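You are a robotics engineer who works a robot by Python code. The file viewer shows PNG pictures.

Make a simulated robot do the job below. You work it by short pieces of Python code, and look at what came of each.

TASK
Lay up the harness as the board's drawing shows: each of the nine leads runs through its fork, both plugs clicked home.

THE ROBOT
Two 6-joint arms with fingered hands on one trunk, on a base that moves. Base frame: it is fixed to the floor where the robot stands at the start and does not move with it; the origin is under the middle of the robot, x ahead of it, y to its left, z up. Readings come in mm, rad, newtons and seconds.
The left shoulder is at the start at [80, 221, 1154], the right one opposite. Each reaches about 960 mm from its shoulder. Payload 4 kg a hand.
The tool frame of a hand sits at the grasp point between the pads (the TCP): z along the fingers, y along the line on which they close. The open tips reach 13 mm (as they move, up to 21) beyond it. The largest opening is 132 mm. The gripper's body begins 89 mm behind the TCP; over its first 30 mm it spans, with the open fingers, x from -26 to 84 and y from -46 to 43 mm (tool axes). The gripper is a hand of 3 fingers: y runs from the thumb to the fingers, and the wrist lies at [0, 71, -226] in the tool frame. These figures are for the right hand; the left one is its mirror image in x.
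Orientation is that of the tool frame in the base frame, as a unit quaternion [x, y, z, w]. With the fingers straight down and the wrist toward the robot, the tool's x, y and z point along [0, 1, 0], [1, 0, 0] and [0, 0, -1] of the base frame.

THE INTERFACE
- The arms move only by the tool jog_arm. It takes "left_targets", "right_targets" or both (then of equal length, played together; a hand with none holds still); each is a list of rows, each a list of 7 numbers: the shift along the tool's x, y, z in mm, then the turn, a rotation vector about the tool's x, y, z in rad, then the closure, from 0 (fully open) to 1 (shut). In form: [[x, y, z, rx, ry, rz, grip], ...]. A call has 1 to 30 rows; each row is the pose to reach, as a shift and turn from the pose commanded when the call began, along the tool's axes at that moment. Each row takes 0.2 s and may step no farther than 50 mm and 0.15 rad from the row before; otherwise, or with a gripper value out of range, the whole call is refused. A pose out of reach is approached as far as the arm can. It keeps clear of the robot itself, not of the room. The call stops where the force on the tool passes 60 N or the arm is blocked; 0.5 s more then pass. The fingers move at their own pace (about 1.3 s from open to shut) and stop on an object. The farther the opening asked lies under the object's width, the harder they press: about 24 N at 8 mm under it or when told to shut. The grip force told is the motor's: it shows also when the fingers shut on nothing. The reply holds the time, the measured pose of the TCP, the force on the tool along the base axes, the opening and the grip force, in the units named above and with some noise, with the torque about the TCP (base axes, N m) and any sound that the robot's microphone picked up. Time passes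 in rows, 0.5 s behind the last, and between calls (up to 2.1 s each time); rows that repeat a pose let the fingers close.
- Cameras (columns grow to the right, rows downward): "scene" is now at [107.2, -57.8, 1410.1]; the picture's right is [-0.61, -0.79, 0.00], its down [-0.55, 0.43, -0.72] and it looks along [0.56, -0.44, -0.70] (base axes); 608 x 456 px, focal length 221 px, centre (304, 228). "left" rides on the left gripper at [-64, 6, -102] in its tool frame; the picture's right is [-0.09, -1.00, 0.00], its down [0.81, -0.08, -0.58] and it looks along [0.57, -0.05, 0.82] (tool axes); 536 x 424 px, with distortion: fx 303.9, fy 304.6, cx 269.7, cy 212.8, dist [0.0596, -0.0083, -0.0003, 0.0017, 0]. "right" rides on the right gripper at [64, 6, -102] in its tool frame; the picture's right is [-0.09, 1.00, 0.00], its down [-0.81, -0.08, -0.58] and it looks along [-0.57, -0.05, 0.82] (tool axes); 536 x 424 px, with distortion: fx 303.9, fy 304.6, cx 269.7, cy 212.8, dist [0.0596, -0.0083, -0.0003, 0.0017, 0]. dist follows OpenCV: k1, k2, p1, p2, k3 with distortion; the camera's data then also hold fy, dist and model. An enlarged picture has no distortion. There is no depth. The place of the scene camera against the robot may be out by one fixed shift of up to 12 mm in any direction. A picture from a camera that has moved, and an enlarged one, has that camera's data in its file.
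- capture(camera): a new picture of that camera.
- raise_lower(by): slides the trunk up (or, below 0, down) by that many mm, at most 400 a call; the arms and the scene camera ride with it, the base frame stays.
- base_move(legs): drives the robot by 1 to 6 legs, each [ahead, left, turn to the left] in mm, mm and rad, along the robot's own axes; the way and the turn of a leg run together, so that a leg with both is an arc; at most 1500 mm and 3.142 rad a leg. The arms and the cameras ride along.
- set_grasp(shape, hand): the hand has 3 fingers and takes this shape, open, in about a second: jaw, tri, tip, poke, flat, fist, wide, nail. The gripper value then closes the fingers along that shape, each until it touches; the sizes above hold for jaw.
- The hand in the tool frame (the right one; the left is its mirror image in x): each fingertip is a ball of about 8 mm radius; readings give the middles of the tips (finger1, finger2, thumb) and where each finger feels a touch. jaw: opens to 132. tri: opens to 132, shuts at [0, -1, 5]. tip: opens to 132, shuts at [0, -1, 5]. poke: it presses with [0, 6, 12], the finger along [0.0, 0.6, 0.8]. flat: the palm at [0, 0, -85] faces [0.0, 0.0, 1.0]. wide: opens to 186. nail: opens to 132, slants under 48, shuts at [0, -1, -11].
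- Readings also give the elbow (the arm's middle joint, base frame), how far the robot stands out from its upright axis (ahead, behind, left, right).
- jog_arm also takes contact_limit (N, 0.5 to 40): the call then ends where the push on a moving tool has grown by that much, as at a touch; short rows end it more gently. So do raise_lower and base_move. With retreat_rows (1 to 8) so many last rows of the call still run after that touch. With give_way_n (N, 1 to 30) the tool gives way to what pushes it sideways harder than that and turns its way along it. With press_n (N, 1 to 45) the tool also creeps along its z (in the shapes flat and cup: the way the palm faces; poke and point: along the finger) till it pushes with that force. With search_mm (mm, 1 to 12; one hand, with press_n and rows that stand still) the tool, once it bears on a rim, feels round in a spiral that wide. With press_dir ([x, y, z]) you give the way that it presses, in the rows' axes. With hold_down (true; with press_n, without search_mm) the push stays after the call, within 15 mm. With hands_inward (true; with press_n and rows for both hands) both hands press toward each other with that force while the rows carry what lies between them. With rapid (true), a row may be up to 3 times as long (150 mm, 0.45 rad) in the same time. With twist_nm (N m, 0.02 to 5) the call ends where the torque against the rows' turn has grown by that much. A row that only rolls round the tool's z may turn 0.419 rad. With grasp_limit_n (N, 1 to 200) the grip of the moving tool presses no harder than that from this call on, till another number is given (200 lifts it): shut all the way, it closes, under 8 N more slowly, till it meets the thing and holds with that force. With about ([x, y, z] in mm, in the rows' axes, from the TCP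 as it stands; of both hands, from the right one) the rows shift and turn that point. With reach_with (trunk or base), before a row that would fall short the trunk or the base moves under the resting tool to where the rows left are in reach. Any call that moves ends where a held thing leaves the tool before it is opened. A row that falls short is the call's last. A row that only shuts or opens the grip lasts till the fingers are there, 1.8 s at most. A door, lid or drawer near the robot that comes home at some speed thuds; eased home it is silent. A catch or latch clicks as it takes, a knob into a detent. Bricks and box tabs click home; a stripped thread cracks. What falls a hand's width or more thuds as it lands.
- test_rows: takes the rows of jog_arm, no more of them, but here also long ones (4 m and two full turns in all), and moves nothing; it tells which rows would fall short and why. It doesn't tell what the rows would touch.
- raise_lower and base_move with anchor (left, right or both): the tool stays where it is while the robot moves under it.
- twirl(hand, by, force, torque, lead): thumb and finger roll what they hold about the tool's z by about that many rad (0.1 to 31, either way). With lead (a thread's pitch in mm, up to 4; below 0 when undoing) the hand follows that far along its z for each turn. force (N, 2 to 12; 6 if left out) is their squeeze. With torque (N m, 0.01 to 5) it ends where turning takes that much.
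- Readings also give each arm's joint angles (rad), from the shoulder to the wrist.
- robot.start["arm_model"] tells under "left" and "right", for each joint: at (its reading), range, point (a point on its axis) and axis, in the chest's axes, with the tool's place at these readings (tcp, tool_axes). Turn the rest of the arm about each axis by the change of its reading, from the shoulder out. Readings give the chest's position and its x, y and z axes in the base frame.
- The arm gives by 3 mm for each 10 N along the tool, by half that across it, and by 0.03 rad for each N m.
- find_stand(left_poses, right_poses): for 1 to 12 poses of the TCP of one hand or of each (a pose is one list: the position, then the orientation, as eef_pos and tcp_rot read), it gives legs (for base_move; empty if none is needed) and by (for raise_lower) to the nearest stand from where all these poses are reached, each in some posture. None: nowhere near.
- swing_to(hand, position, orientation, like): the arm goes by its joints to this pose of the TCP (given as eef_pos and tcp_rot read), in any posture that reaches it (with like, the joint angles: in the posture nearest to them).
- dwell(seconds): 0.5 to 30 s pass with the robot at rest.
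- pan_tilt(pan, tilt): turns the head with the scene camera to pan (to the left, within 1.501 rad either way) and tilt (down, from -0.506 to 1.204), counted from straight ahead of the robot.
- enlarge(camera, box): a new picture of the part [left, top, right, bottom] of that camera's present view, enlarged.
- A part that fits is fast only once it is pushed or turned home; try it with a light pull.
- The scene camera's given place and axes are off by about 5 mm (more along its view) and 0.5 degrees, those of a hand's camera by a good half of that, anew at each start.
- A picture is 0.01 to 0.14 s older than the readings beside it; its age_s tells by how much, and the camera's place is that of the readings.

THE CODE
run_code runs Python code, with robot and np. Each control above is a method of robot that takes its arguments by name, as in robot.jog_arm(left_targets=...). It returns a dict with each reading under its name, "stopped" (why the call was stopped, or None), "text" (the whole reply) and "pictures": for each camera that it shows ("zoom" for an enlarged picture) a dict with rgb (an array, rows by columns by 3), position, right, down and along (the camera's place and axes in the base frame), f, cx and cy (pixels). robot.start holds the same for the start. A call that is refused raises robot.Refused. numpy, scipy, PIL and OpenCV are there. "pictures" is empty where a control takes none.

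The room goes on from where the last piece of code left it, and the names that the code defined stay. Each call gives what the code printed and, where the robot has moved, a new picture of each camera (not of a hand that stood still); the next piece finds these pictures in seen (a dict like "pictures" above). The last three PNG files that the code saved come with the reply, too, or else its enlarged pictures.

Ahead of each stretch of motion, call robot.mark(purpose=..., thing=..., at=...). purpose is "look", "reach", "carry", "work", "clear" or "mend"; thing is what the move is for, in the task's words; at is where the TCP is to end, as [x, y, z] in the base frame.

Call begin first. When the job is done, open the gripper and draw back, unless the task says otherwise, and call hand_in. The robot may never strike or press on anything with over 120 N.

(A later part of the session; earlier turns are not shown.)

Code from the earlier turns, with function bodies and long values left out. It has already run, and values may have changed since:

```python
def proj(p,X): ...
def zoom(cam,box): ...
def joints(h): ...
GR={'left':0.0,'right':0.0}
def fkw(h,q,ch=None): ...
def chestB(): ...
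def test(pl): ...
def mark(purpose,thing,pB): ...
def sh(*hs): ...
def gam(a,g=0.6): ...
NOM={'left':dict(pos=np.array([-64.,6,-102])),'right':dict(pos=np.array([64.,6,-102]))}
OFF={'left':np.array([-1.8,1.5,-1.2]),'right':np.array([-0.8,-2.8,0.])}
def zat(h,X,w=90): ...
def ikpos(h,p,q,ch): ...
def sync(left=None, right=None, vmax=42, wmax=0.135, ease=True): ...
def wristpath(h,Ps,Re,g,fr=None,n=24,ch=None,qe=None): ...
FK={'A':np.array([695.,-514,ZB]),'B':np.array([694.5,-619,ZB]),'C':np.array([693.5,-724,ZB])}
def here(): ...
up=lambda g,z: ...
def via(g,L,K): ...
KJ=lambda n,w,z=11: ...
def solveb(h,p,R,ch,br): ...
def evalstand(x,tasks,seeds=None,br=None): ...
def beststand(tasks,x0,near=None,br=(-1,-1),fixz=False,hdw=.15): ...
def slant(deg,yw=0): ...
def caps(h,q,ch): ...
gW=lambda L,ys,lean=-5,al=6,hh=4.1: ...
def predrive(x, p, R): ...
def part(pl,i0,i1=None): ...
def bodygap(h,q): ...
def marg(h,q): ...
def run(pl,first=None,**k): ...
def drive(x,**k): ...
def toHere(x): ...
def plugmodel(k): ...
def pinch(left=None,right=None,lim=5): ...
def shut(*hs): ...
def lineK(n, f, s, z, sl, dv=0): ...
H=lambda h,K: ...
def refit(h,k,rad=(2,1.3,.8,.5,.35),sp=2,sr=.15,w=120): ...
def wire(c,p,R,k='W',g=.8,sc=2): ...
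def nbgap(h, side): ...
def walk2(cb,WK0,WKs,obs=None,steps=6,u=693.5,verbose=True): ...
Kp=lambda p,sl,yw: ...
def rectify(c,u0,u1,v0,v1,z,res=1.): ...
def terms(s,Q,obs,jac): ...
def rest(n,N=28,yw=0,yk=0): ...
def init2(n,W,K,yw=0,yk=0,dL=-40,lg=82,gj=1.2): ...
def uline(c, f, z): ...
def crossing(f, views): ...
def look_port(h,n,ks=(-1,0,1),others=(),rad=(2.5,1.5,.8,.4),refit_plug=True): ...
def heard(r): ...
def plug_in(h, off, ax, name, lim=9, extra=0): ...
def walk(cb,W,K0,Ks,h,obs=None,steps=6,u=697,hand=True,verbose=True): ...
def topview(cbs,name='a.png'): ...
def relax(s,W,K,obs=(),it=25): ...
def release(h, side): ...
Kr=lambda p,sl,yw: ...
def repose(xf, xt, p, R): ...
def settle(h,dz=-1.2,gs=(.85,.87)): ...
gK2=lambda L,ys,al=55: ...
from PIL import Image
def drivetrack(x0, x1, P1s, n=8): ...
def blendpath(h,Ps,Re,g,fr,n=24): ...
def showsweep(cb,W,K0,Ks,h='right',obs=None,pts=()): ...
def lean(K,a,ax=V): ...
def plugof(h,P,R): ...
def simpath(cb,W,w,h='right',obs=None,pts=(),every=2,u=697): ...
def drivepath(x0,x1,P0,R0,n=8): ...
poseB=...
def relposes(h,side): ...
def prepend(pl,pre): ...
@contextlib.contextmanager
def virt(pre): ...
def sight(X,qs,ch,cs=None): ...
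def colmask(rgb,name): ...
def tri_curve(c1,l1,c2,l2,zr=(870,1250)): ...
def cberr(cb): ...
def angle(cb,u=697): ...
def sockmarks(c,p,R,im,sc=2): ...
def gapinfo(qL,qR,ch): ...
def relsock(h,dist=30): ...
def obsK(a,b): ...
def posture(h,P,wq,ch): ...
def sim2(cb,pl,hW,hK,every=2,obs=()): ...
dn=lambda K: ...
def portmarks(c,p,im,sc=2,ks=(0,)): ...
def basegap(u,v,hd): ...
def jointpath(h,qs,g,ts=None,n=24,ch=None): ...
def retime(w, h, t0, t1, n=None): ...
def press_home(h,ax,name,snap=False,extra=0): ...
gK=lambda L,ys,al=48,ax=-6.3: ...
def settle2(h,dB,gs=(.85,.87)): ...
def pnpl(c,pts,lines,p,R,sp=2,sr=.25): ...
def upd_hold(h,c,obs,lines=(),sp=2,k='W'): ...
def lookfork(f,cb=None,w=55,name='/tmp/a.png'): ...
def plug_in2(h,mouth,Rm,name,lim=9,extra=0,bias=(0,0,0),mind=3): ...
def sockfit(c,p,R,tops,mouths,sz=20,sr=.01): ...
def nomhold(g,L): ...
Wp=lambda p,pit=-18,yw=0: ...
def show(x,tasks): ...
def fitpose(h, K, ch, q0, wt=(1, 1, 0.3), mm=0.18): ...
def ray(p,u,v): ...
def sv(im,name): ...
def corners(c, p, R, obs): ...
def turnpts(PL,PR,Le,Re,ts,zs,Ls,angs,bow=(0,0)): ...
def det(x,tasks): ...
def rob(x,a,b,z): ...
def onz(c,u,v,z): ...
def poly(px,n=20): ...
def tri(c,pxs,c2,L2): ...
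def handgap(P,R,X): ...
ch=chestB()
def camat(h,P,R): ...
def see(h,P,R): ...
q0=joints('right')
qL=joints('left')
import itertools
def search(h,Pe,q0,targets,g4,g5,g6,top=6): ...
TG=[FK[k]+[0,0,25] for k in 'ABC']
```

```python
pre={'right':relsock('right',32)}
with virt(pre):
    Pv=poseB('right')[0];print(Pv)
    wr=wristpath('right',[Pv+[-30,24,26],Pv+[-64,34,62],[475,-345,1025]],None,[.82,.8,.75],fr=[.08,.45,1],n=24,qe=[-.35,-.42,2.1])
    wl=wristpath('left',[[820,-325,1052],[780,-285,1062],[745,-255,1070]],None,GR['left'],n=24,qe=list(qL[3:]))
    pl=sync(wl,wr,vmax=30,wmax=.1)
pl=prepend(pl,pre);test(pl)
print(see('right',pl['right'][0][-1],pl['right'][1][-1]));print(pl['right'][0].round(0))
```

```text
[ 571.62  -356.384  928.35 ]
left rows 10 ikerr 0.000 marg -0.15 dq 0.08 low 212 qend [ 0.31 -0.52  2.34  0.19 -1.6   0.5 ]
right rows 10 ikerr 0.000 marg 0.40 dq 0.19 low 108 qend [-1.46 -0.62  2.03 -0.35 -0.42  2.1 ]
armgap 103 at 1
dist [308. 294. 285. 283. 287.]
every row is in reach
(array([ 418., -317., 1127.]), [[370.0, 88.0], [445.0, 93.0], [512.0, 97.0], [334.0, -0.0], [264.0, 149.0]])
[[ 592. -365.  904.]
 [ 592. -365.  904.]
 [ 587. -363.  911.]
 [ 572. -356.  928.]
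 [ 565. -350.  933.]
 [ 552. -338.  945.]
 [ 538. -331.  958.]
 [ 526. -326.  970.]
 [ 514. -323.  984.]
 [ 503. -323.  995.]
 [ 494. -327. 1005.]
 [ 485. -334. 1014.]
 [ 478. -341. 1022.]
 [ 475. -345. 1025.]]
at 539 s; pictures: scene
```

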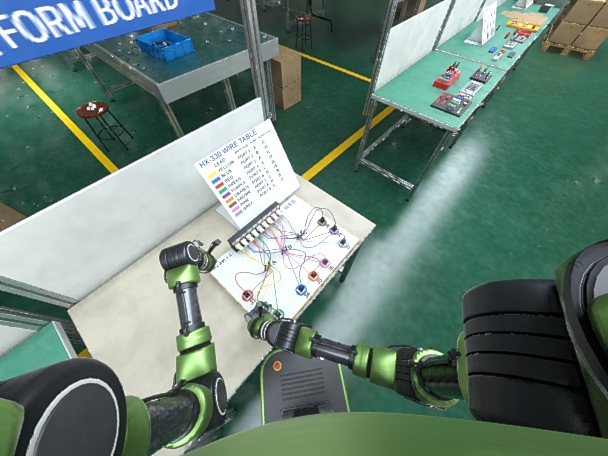

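```python
with virt(pre):
    wl=wristpath('left',[[845,-335,1048],[830,-300,1053],[815,-265,1055]],None,GR['left'],n=24,qe=list(qL[3:]))
    pl=sync(wl,wr,vmax=30,wmax=.1)
pl=prepend(pl,pre);test(pl)
```

```text
left rows 9 ikerr 0.000 marg 0.08 dq 0.06 low 212 qend [ 0.36 -0.33  2.17  0.19 -1.6   0.5 ]
right rows 9 ikerr 0.000 marg 0.40 dq 0.19 low 110 qend [-1.46 -0.62  2.03 -0.35 -0.42  2.1 ]
armgap 98 at 4
dist [313. 321. 330. 341. 351.]
every row is in reach
at 539 s; pictures: scene
```

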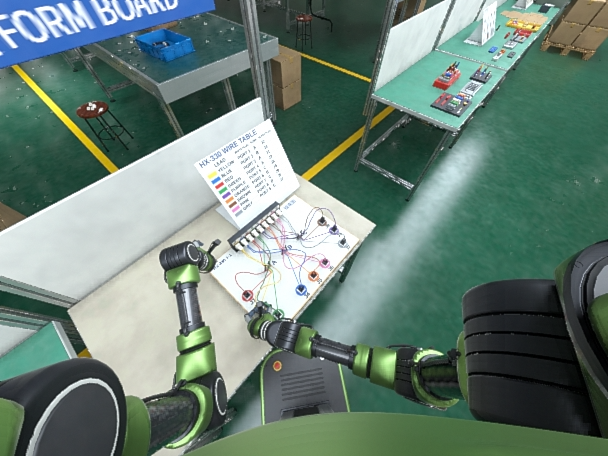

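```python
with virt(pre):
    pl=sync(None,wr,vmax=30,wmax=.1)
pl=prepend(pl,pre)
mark('clear',"yellow lead's black plug in J2",pl['right'][0][-1])
r=run(pl);sh('right')
cR=robot.capture(camera='right')['pictures']['right'];Image.fromarray(cR['rgb']).resize((1072,848),Image.BICUBIC).save('/tmp/a.png')
cA2=zat('right',FK['A']+[0,0,25],100);Image.fromarray(cA2['rgb']).resize((1072,848),Image.BICUBIC).save('/tmp/b.png')
c=zat('scene',np.array([690,-600,900.]),200);Image.fromarray(c['rgb']).resize((1216,912),Image.BICUBIC).save('/tmp/c.png')
```

```text
right rows 9 ikerr 0.000 marg 0.40 dq 0.19 low 110 qend [-1.46 -0.62  2.03 -0.35 -0.42  2.1 ]
armgap 88 at 4
['stops so far: 2']
t 542.5 right [ 473.2 -343.  1027.8] F [-0.5  0.4 -0.7] w 33.4 gf 0.1 tips [[11.3, 24.6, 5.2], [-12.2, 23.2, 5.2], [0.4, -25.4, 3.9]] []
at 543 s; pictures: scene, right, a.png, b.png, c.png
```

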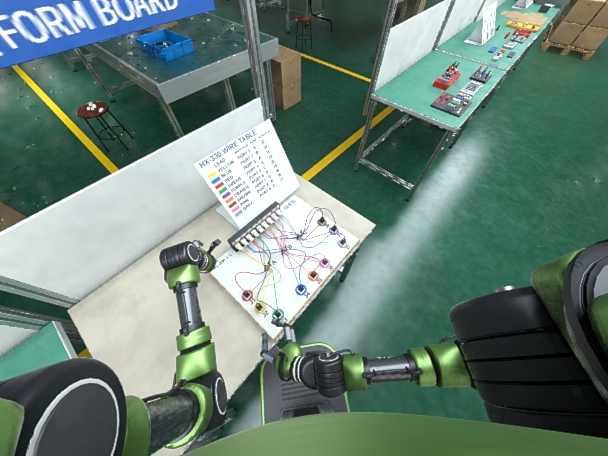

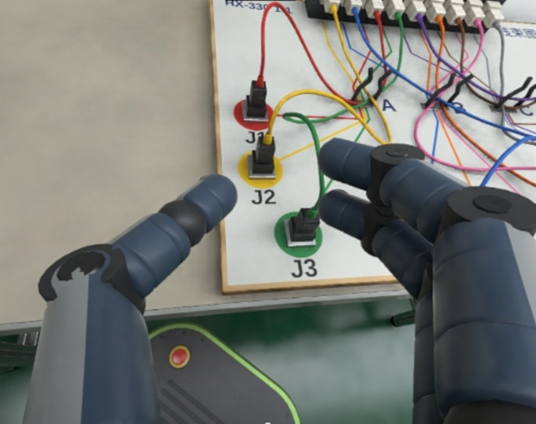

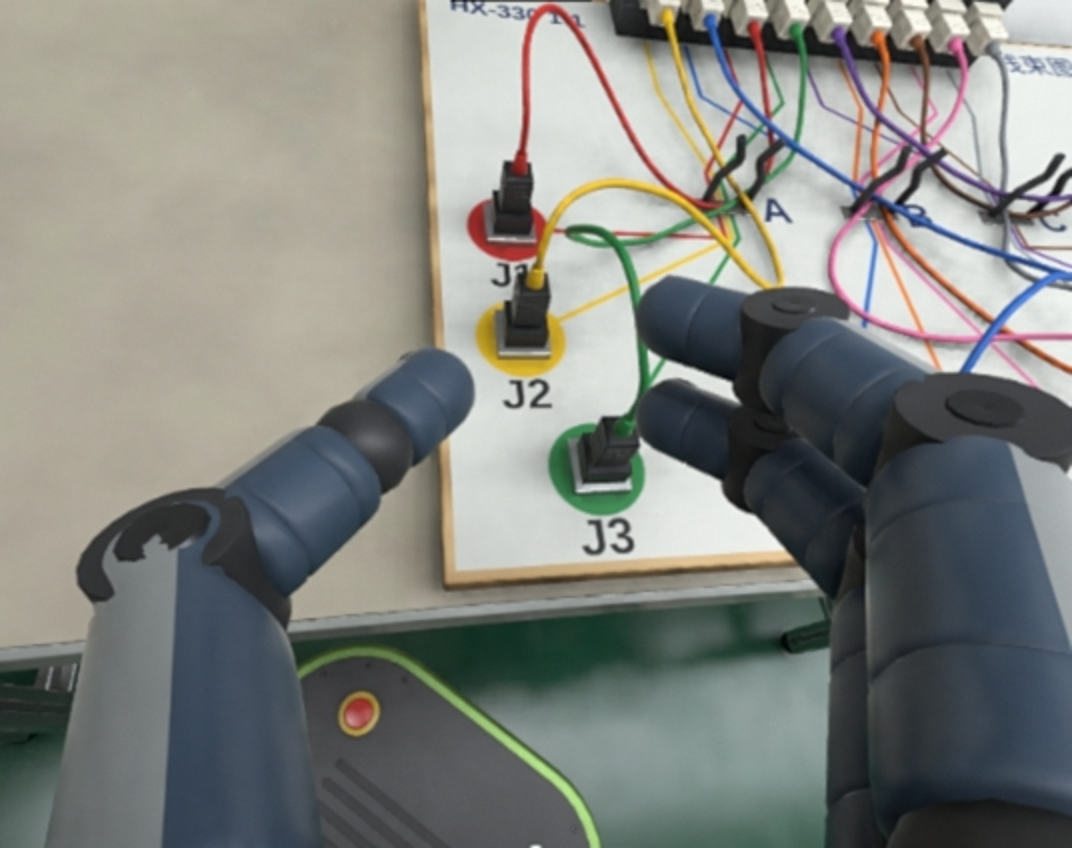

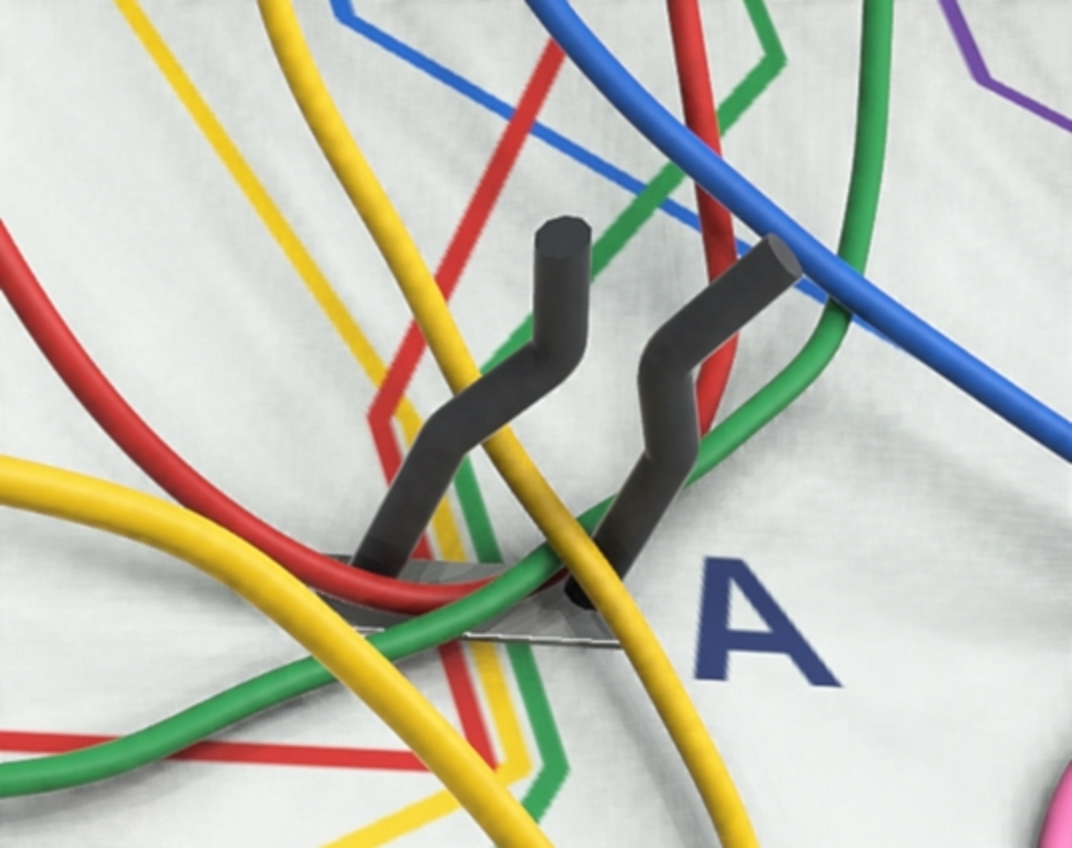

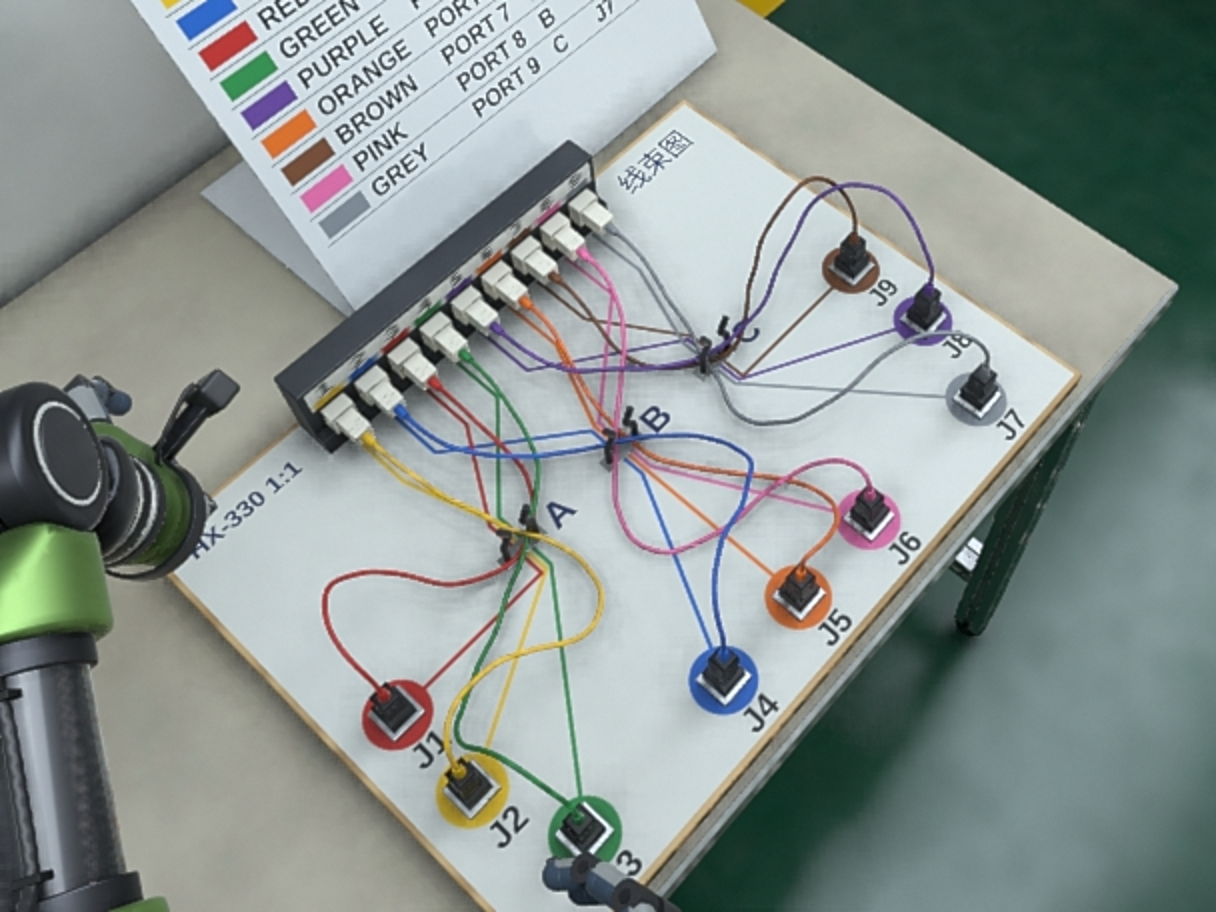

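```python
def big(c,name,sz=(1072,848),g=1): Image.fromarray(gam(c['rgb'],g)).resize(sz,Image.BICUBIC).save(name)
cB2=zat('right',FK['B']+[0,0,25],90);big(cB2,'/tmp/a.png')
cC2=zat('right',FK['C']+[0,0,25],90);big(cC2,'/tmp/b.png')
cBs=zat('scene',FK['B']+[0,0,25],37);cCs=zat('scene',FK['C']+[0,0,25],37)
Image.fromarray(np.concatenate([cBs['rgb'],cCs['rgb']],1)).resize((1824,684),Image.BICUBIC).save('/tmp/c.png')
```

```text
at 543 s; pictures: a.png, b.png, c.png
```

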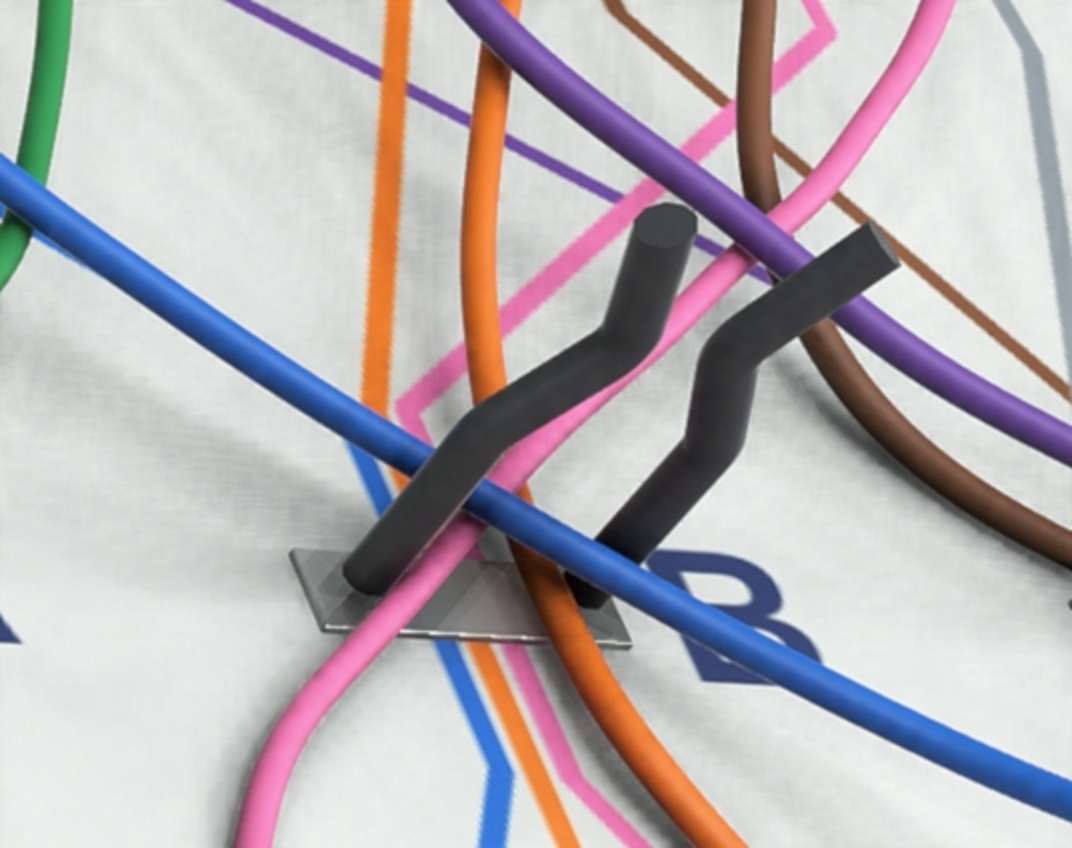

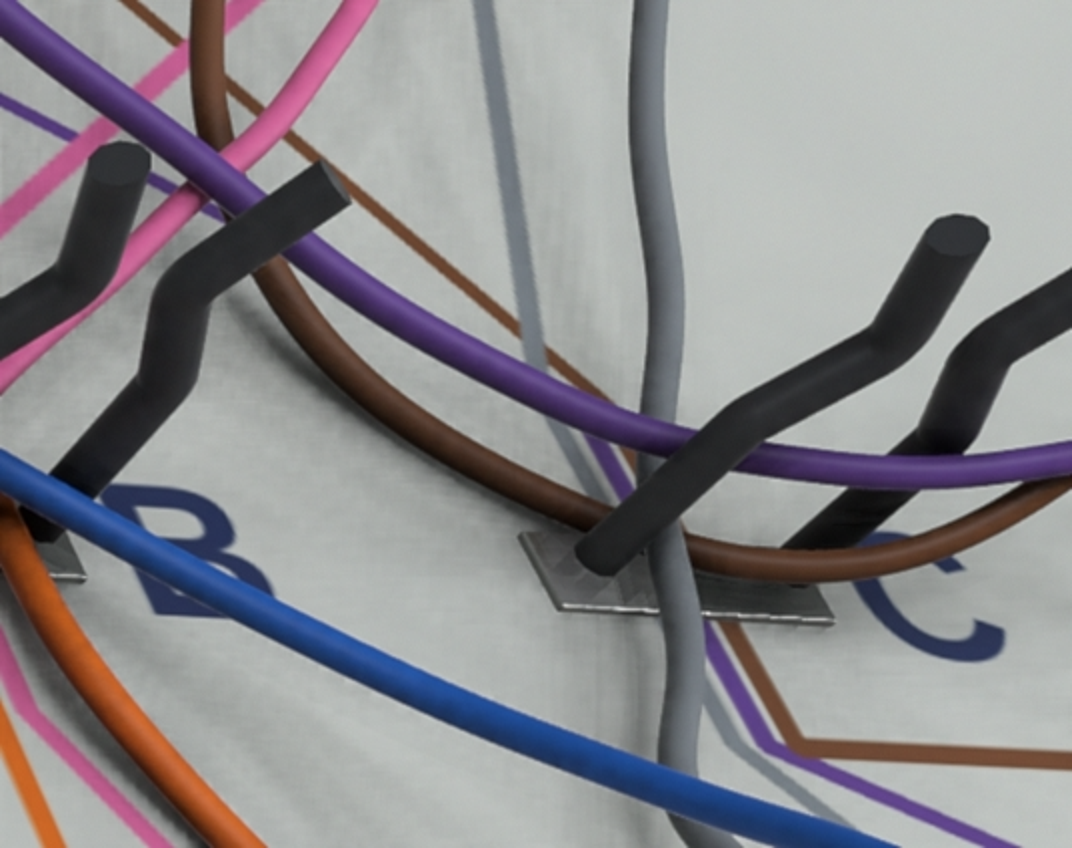

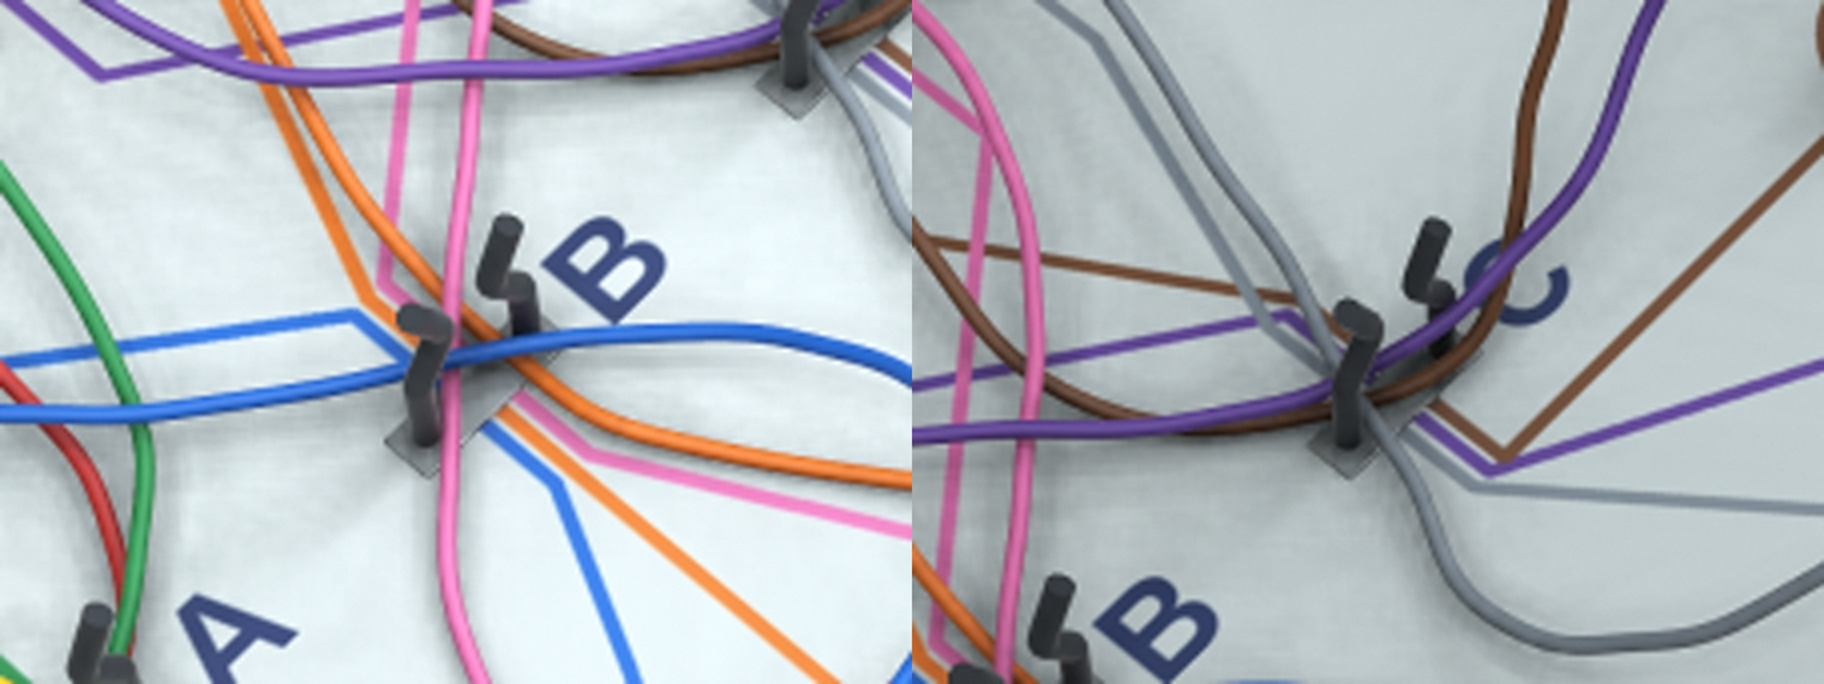

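```python
c1=zat('scene',np.array([860,-545,905.]),50);big(c1,'/tmp/a.png',(1216,912))
c2=zat('scene',np.array([860,-695,905.]),50);big(c2,'/tmp/b.png',(1216,912))
c3=zat('scene',np.array([860,-620,905.]),50);big(c3,'/tmp/c.png',(1216,912))
```

```text
at 543 s; pictures: a.png, b.png, c.png
```

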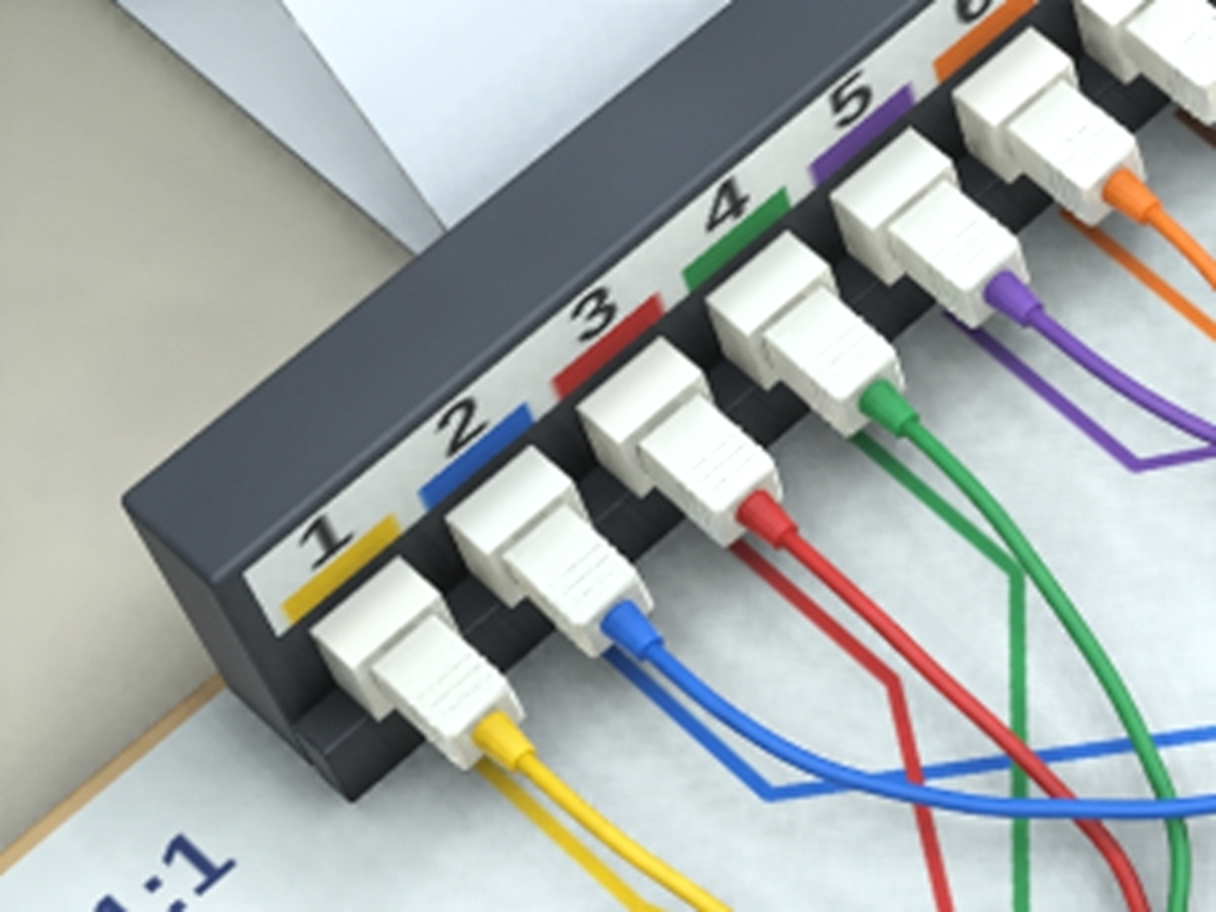

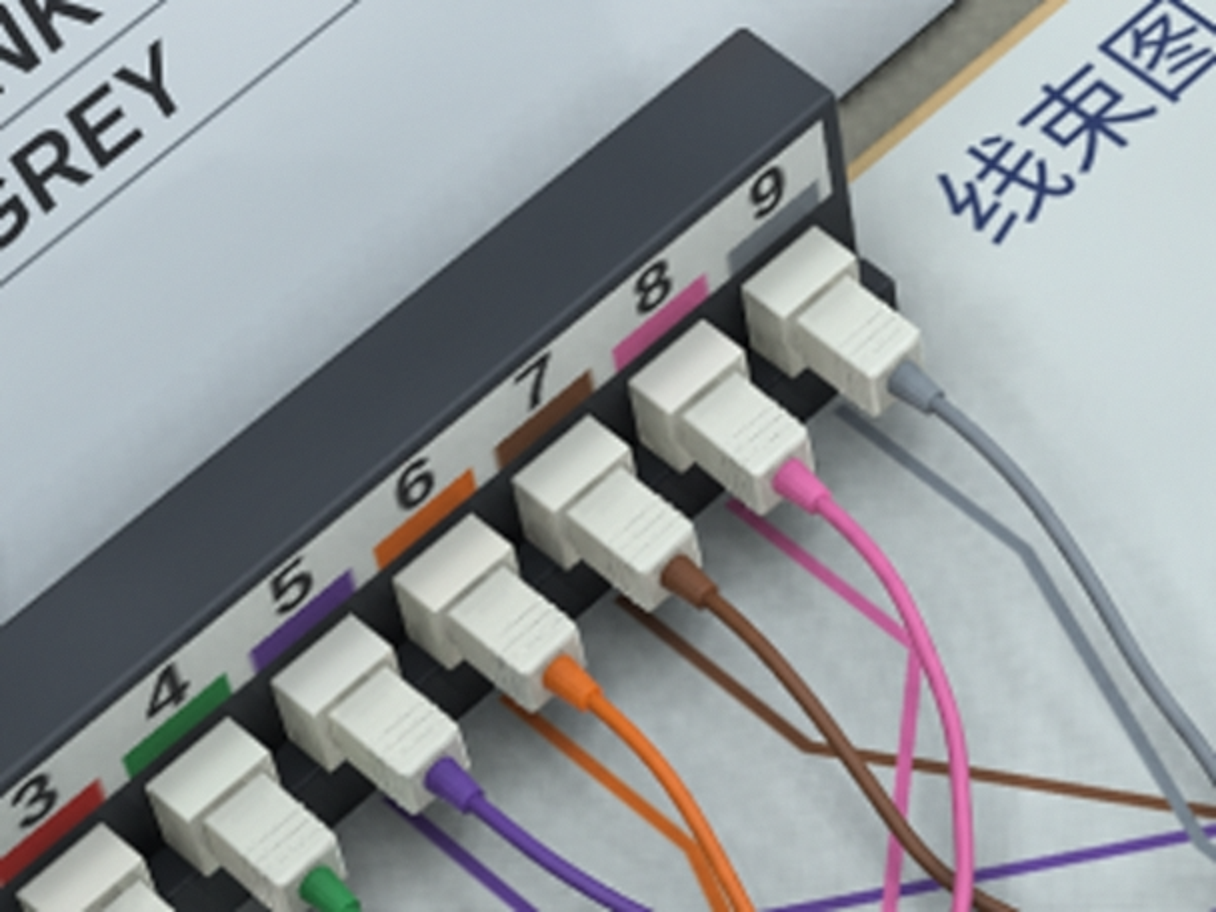

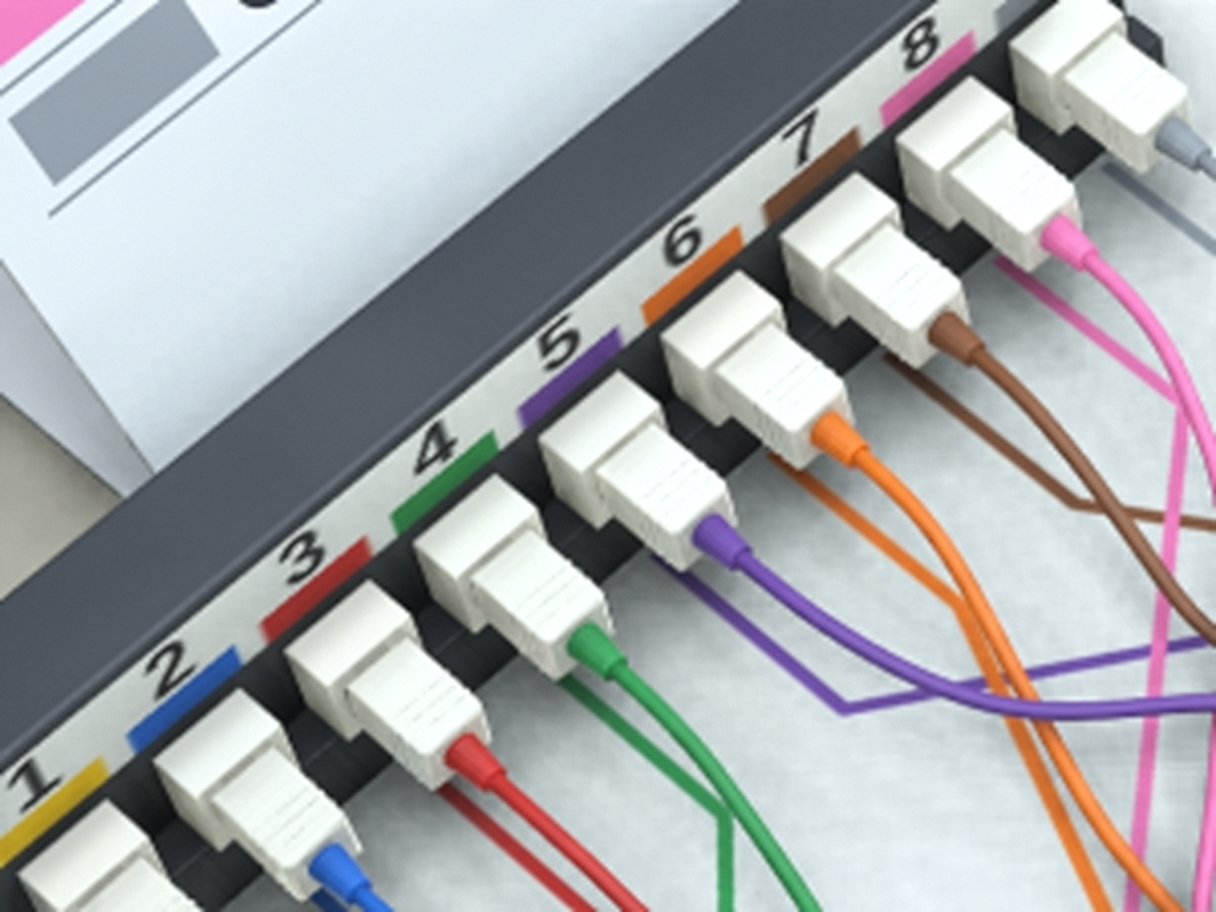

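```python
ims=[]
for X in ([671,-373,890],[596,-373,890],[521,-403,890]):
    c=zat('right',np.array(X,float),70);ims.append(np.array(Image.fromarray(gam(c['rgb'],.6)).resize((608,481),Image.BICUBIC)))
Image.fromarray(np.concatenate(ims,1)).save('/tmp/a.png')
c0=robot.capture(camera='scene')['pictures']['scene']
ims=[]
for (u,v) in ((247,295),(260,308),(279,315),(302,290),(314,276),(326,263),(344,243),(335,230),(323,221)):
    z=zoom('scene',[u-12,v-10,u+12,v+8]);ims.append(np.array(Image.fromarray(gam(z['rgb'],.55)).resize((480,360),Image.BICUBIC)))
Image.fromarray(np.concatenate([np.concatenate(ims[i:i+3],1) for i in(0,3,6)],0)).save('/tmp/b.png')
```

```text
at 543 s; pictures: a.png, b.png
```

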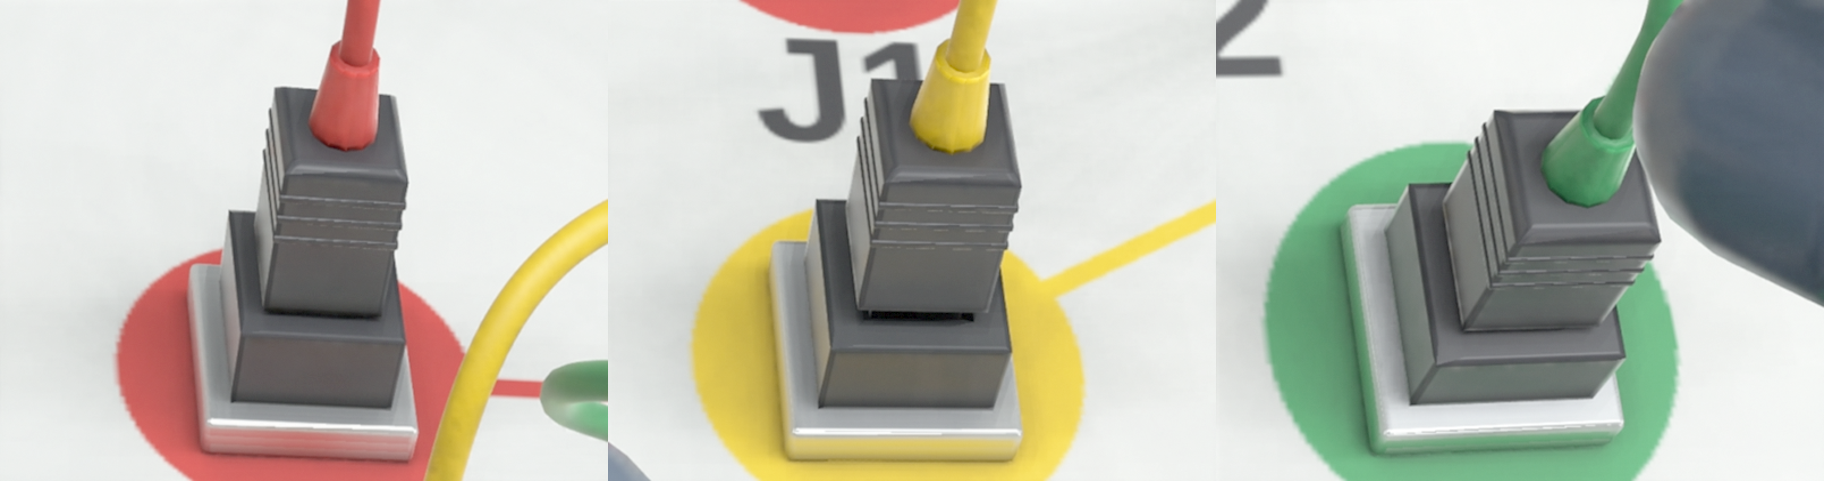

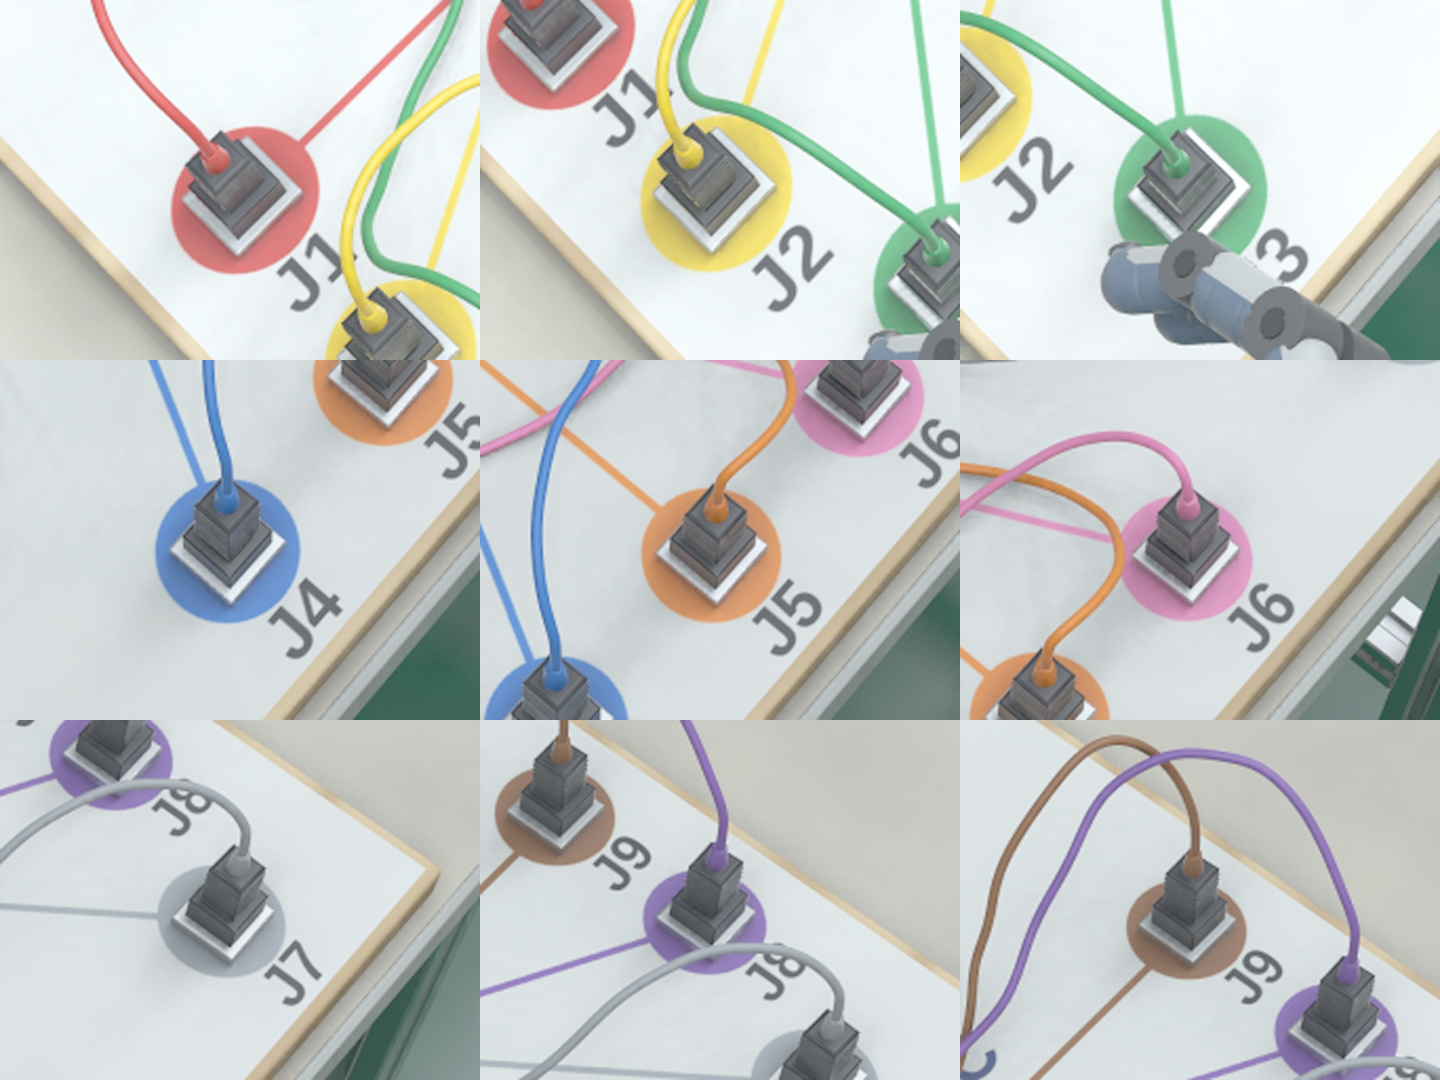

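```python
cY=zat('right',np.array([596,-373,890.]),50);big(cY,'/tmp/a.png',g=.6)
cRd=zat('right',np.array([671,-373,890.]),50);big(cRd,'/tmp/b.png',g=.6)
ims=[]
for (u,v) in ((302,290),(314,276),(326,263),(344,243),(335,230),(323,221)):
    z=zoom('scene',[u-6,v-5,u+6,v+4]);ims.append(np.array(Image.fromarray(gam(z['rgb'],.5)).resize((608,456),Image.BICUBIC)))
Image.fromarray(np.concatenate([np.concatenate(ims[i:i+3],1) for i in(0,3)],0)).save('/tmp/c.png')
```

```text
at 543 s; pictures: a.png, b.png, c.png
```

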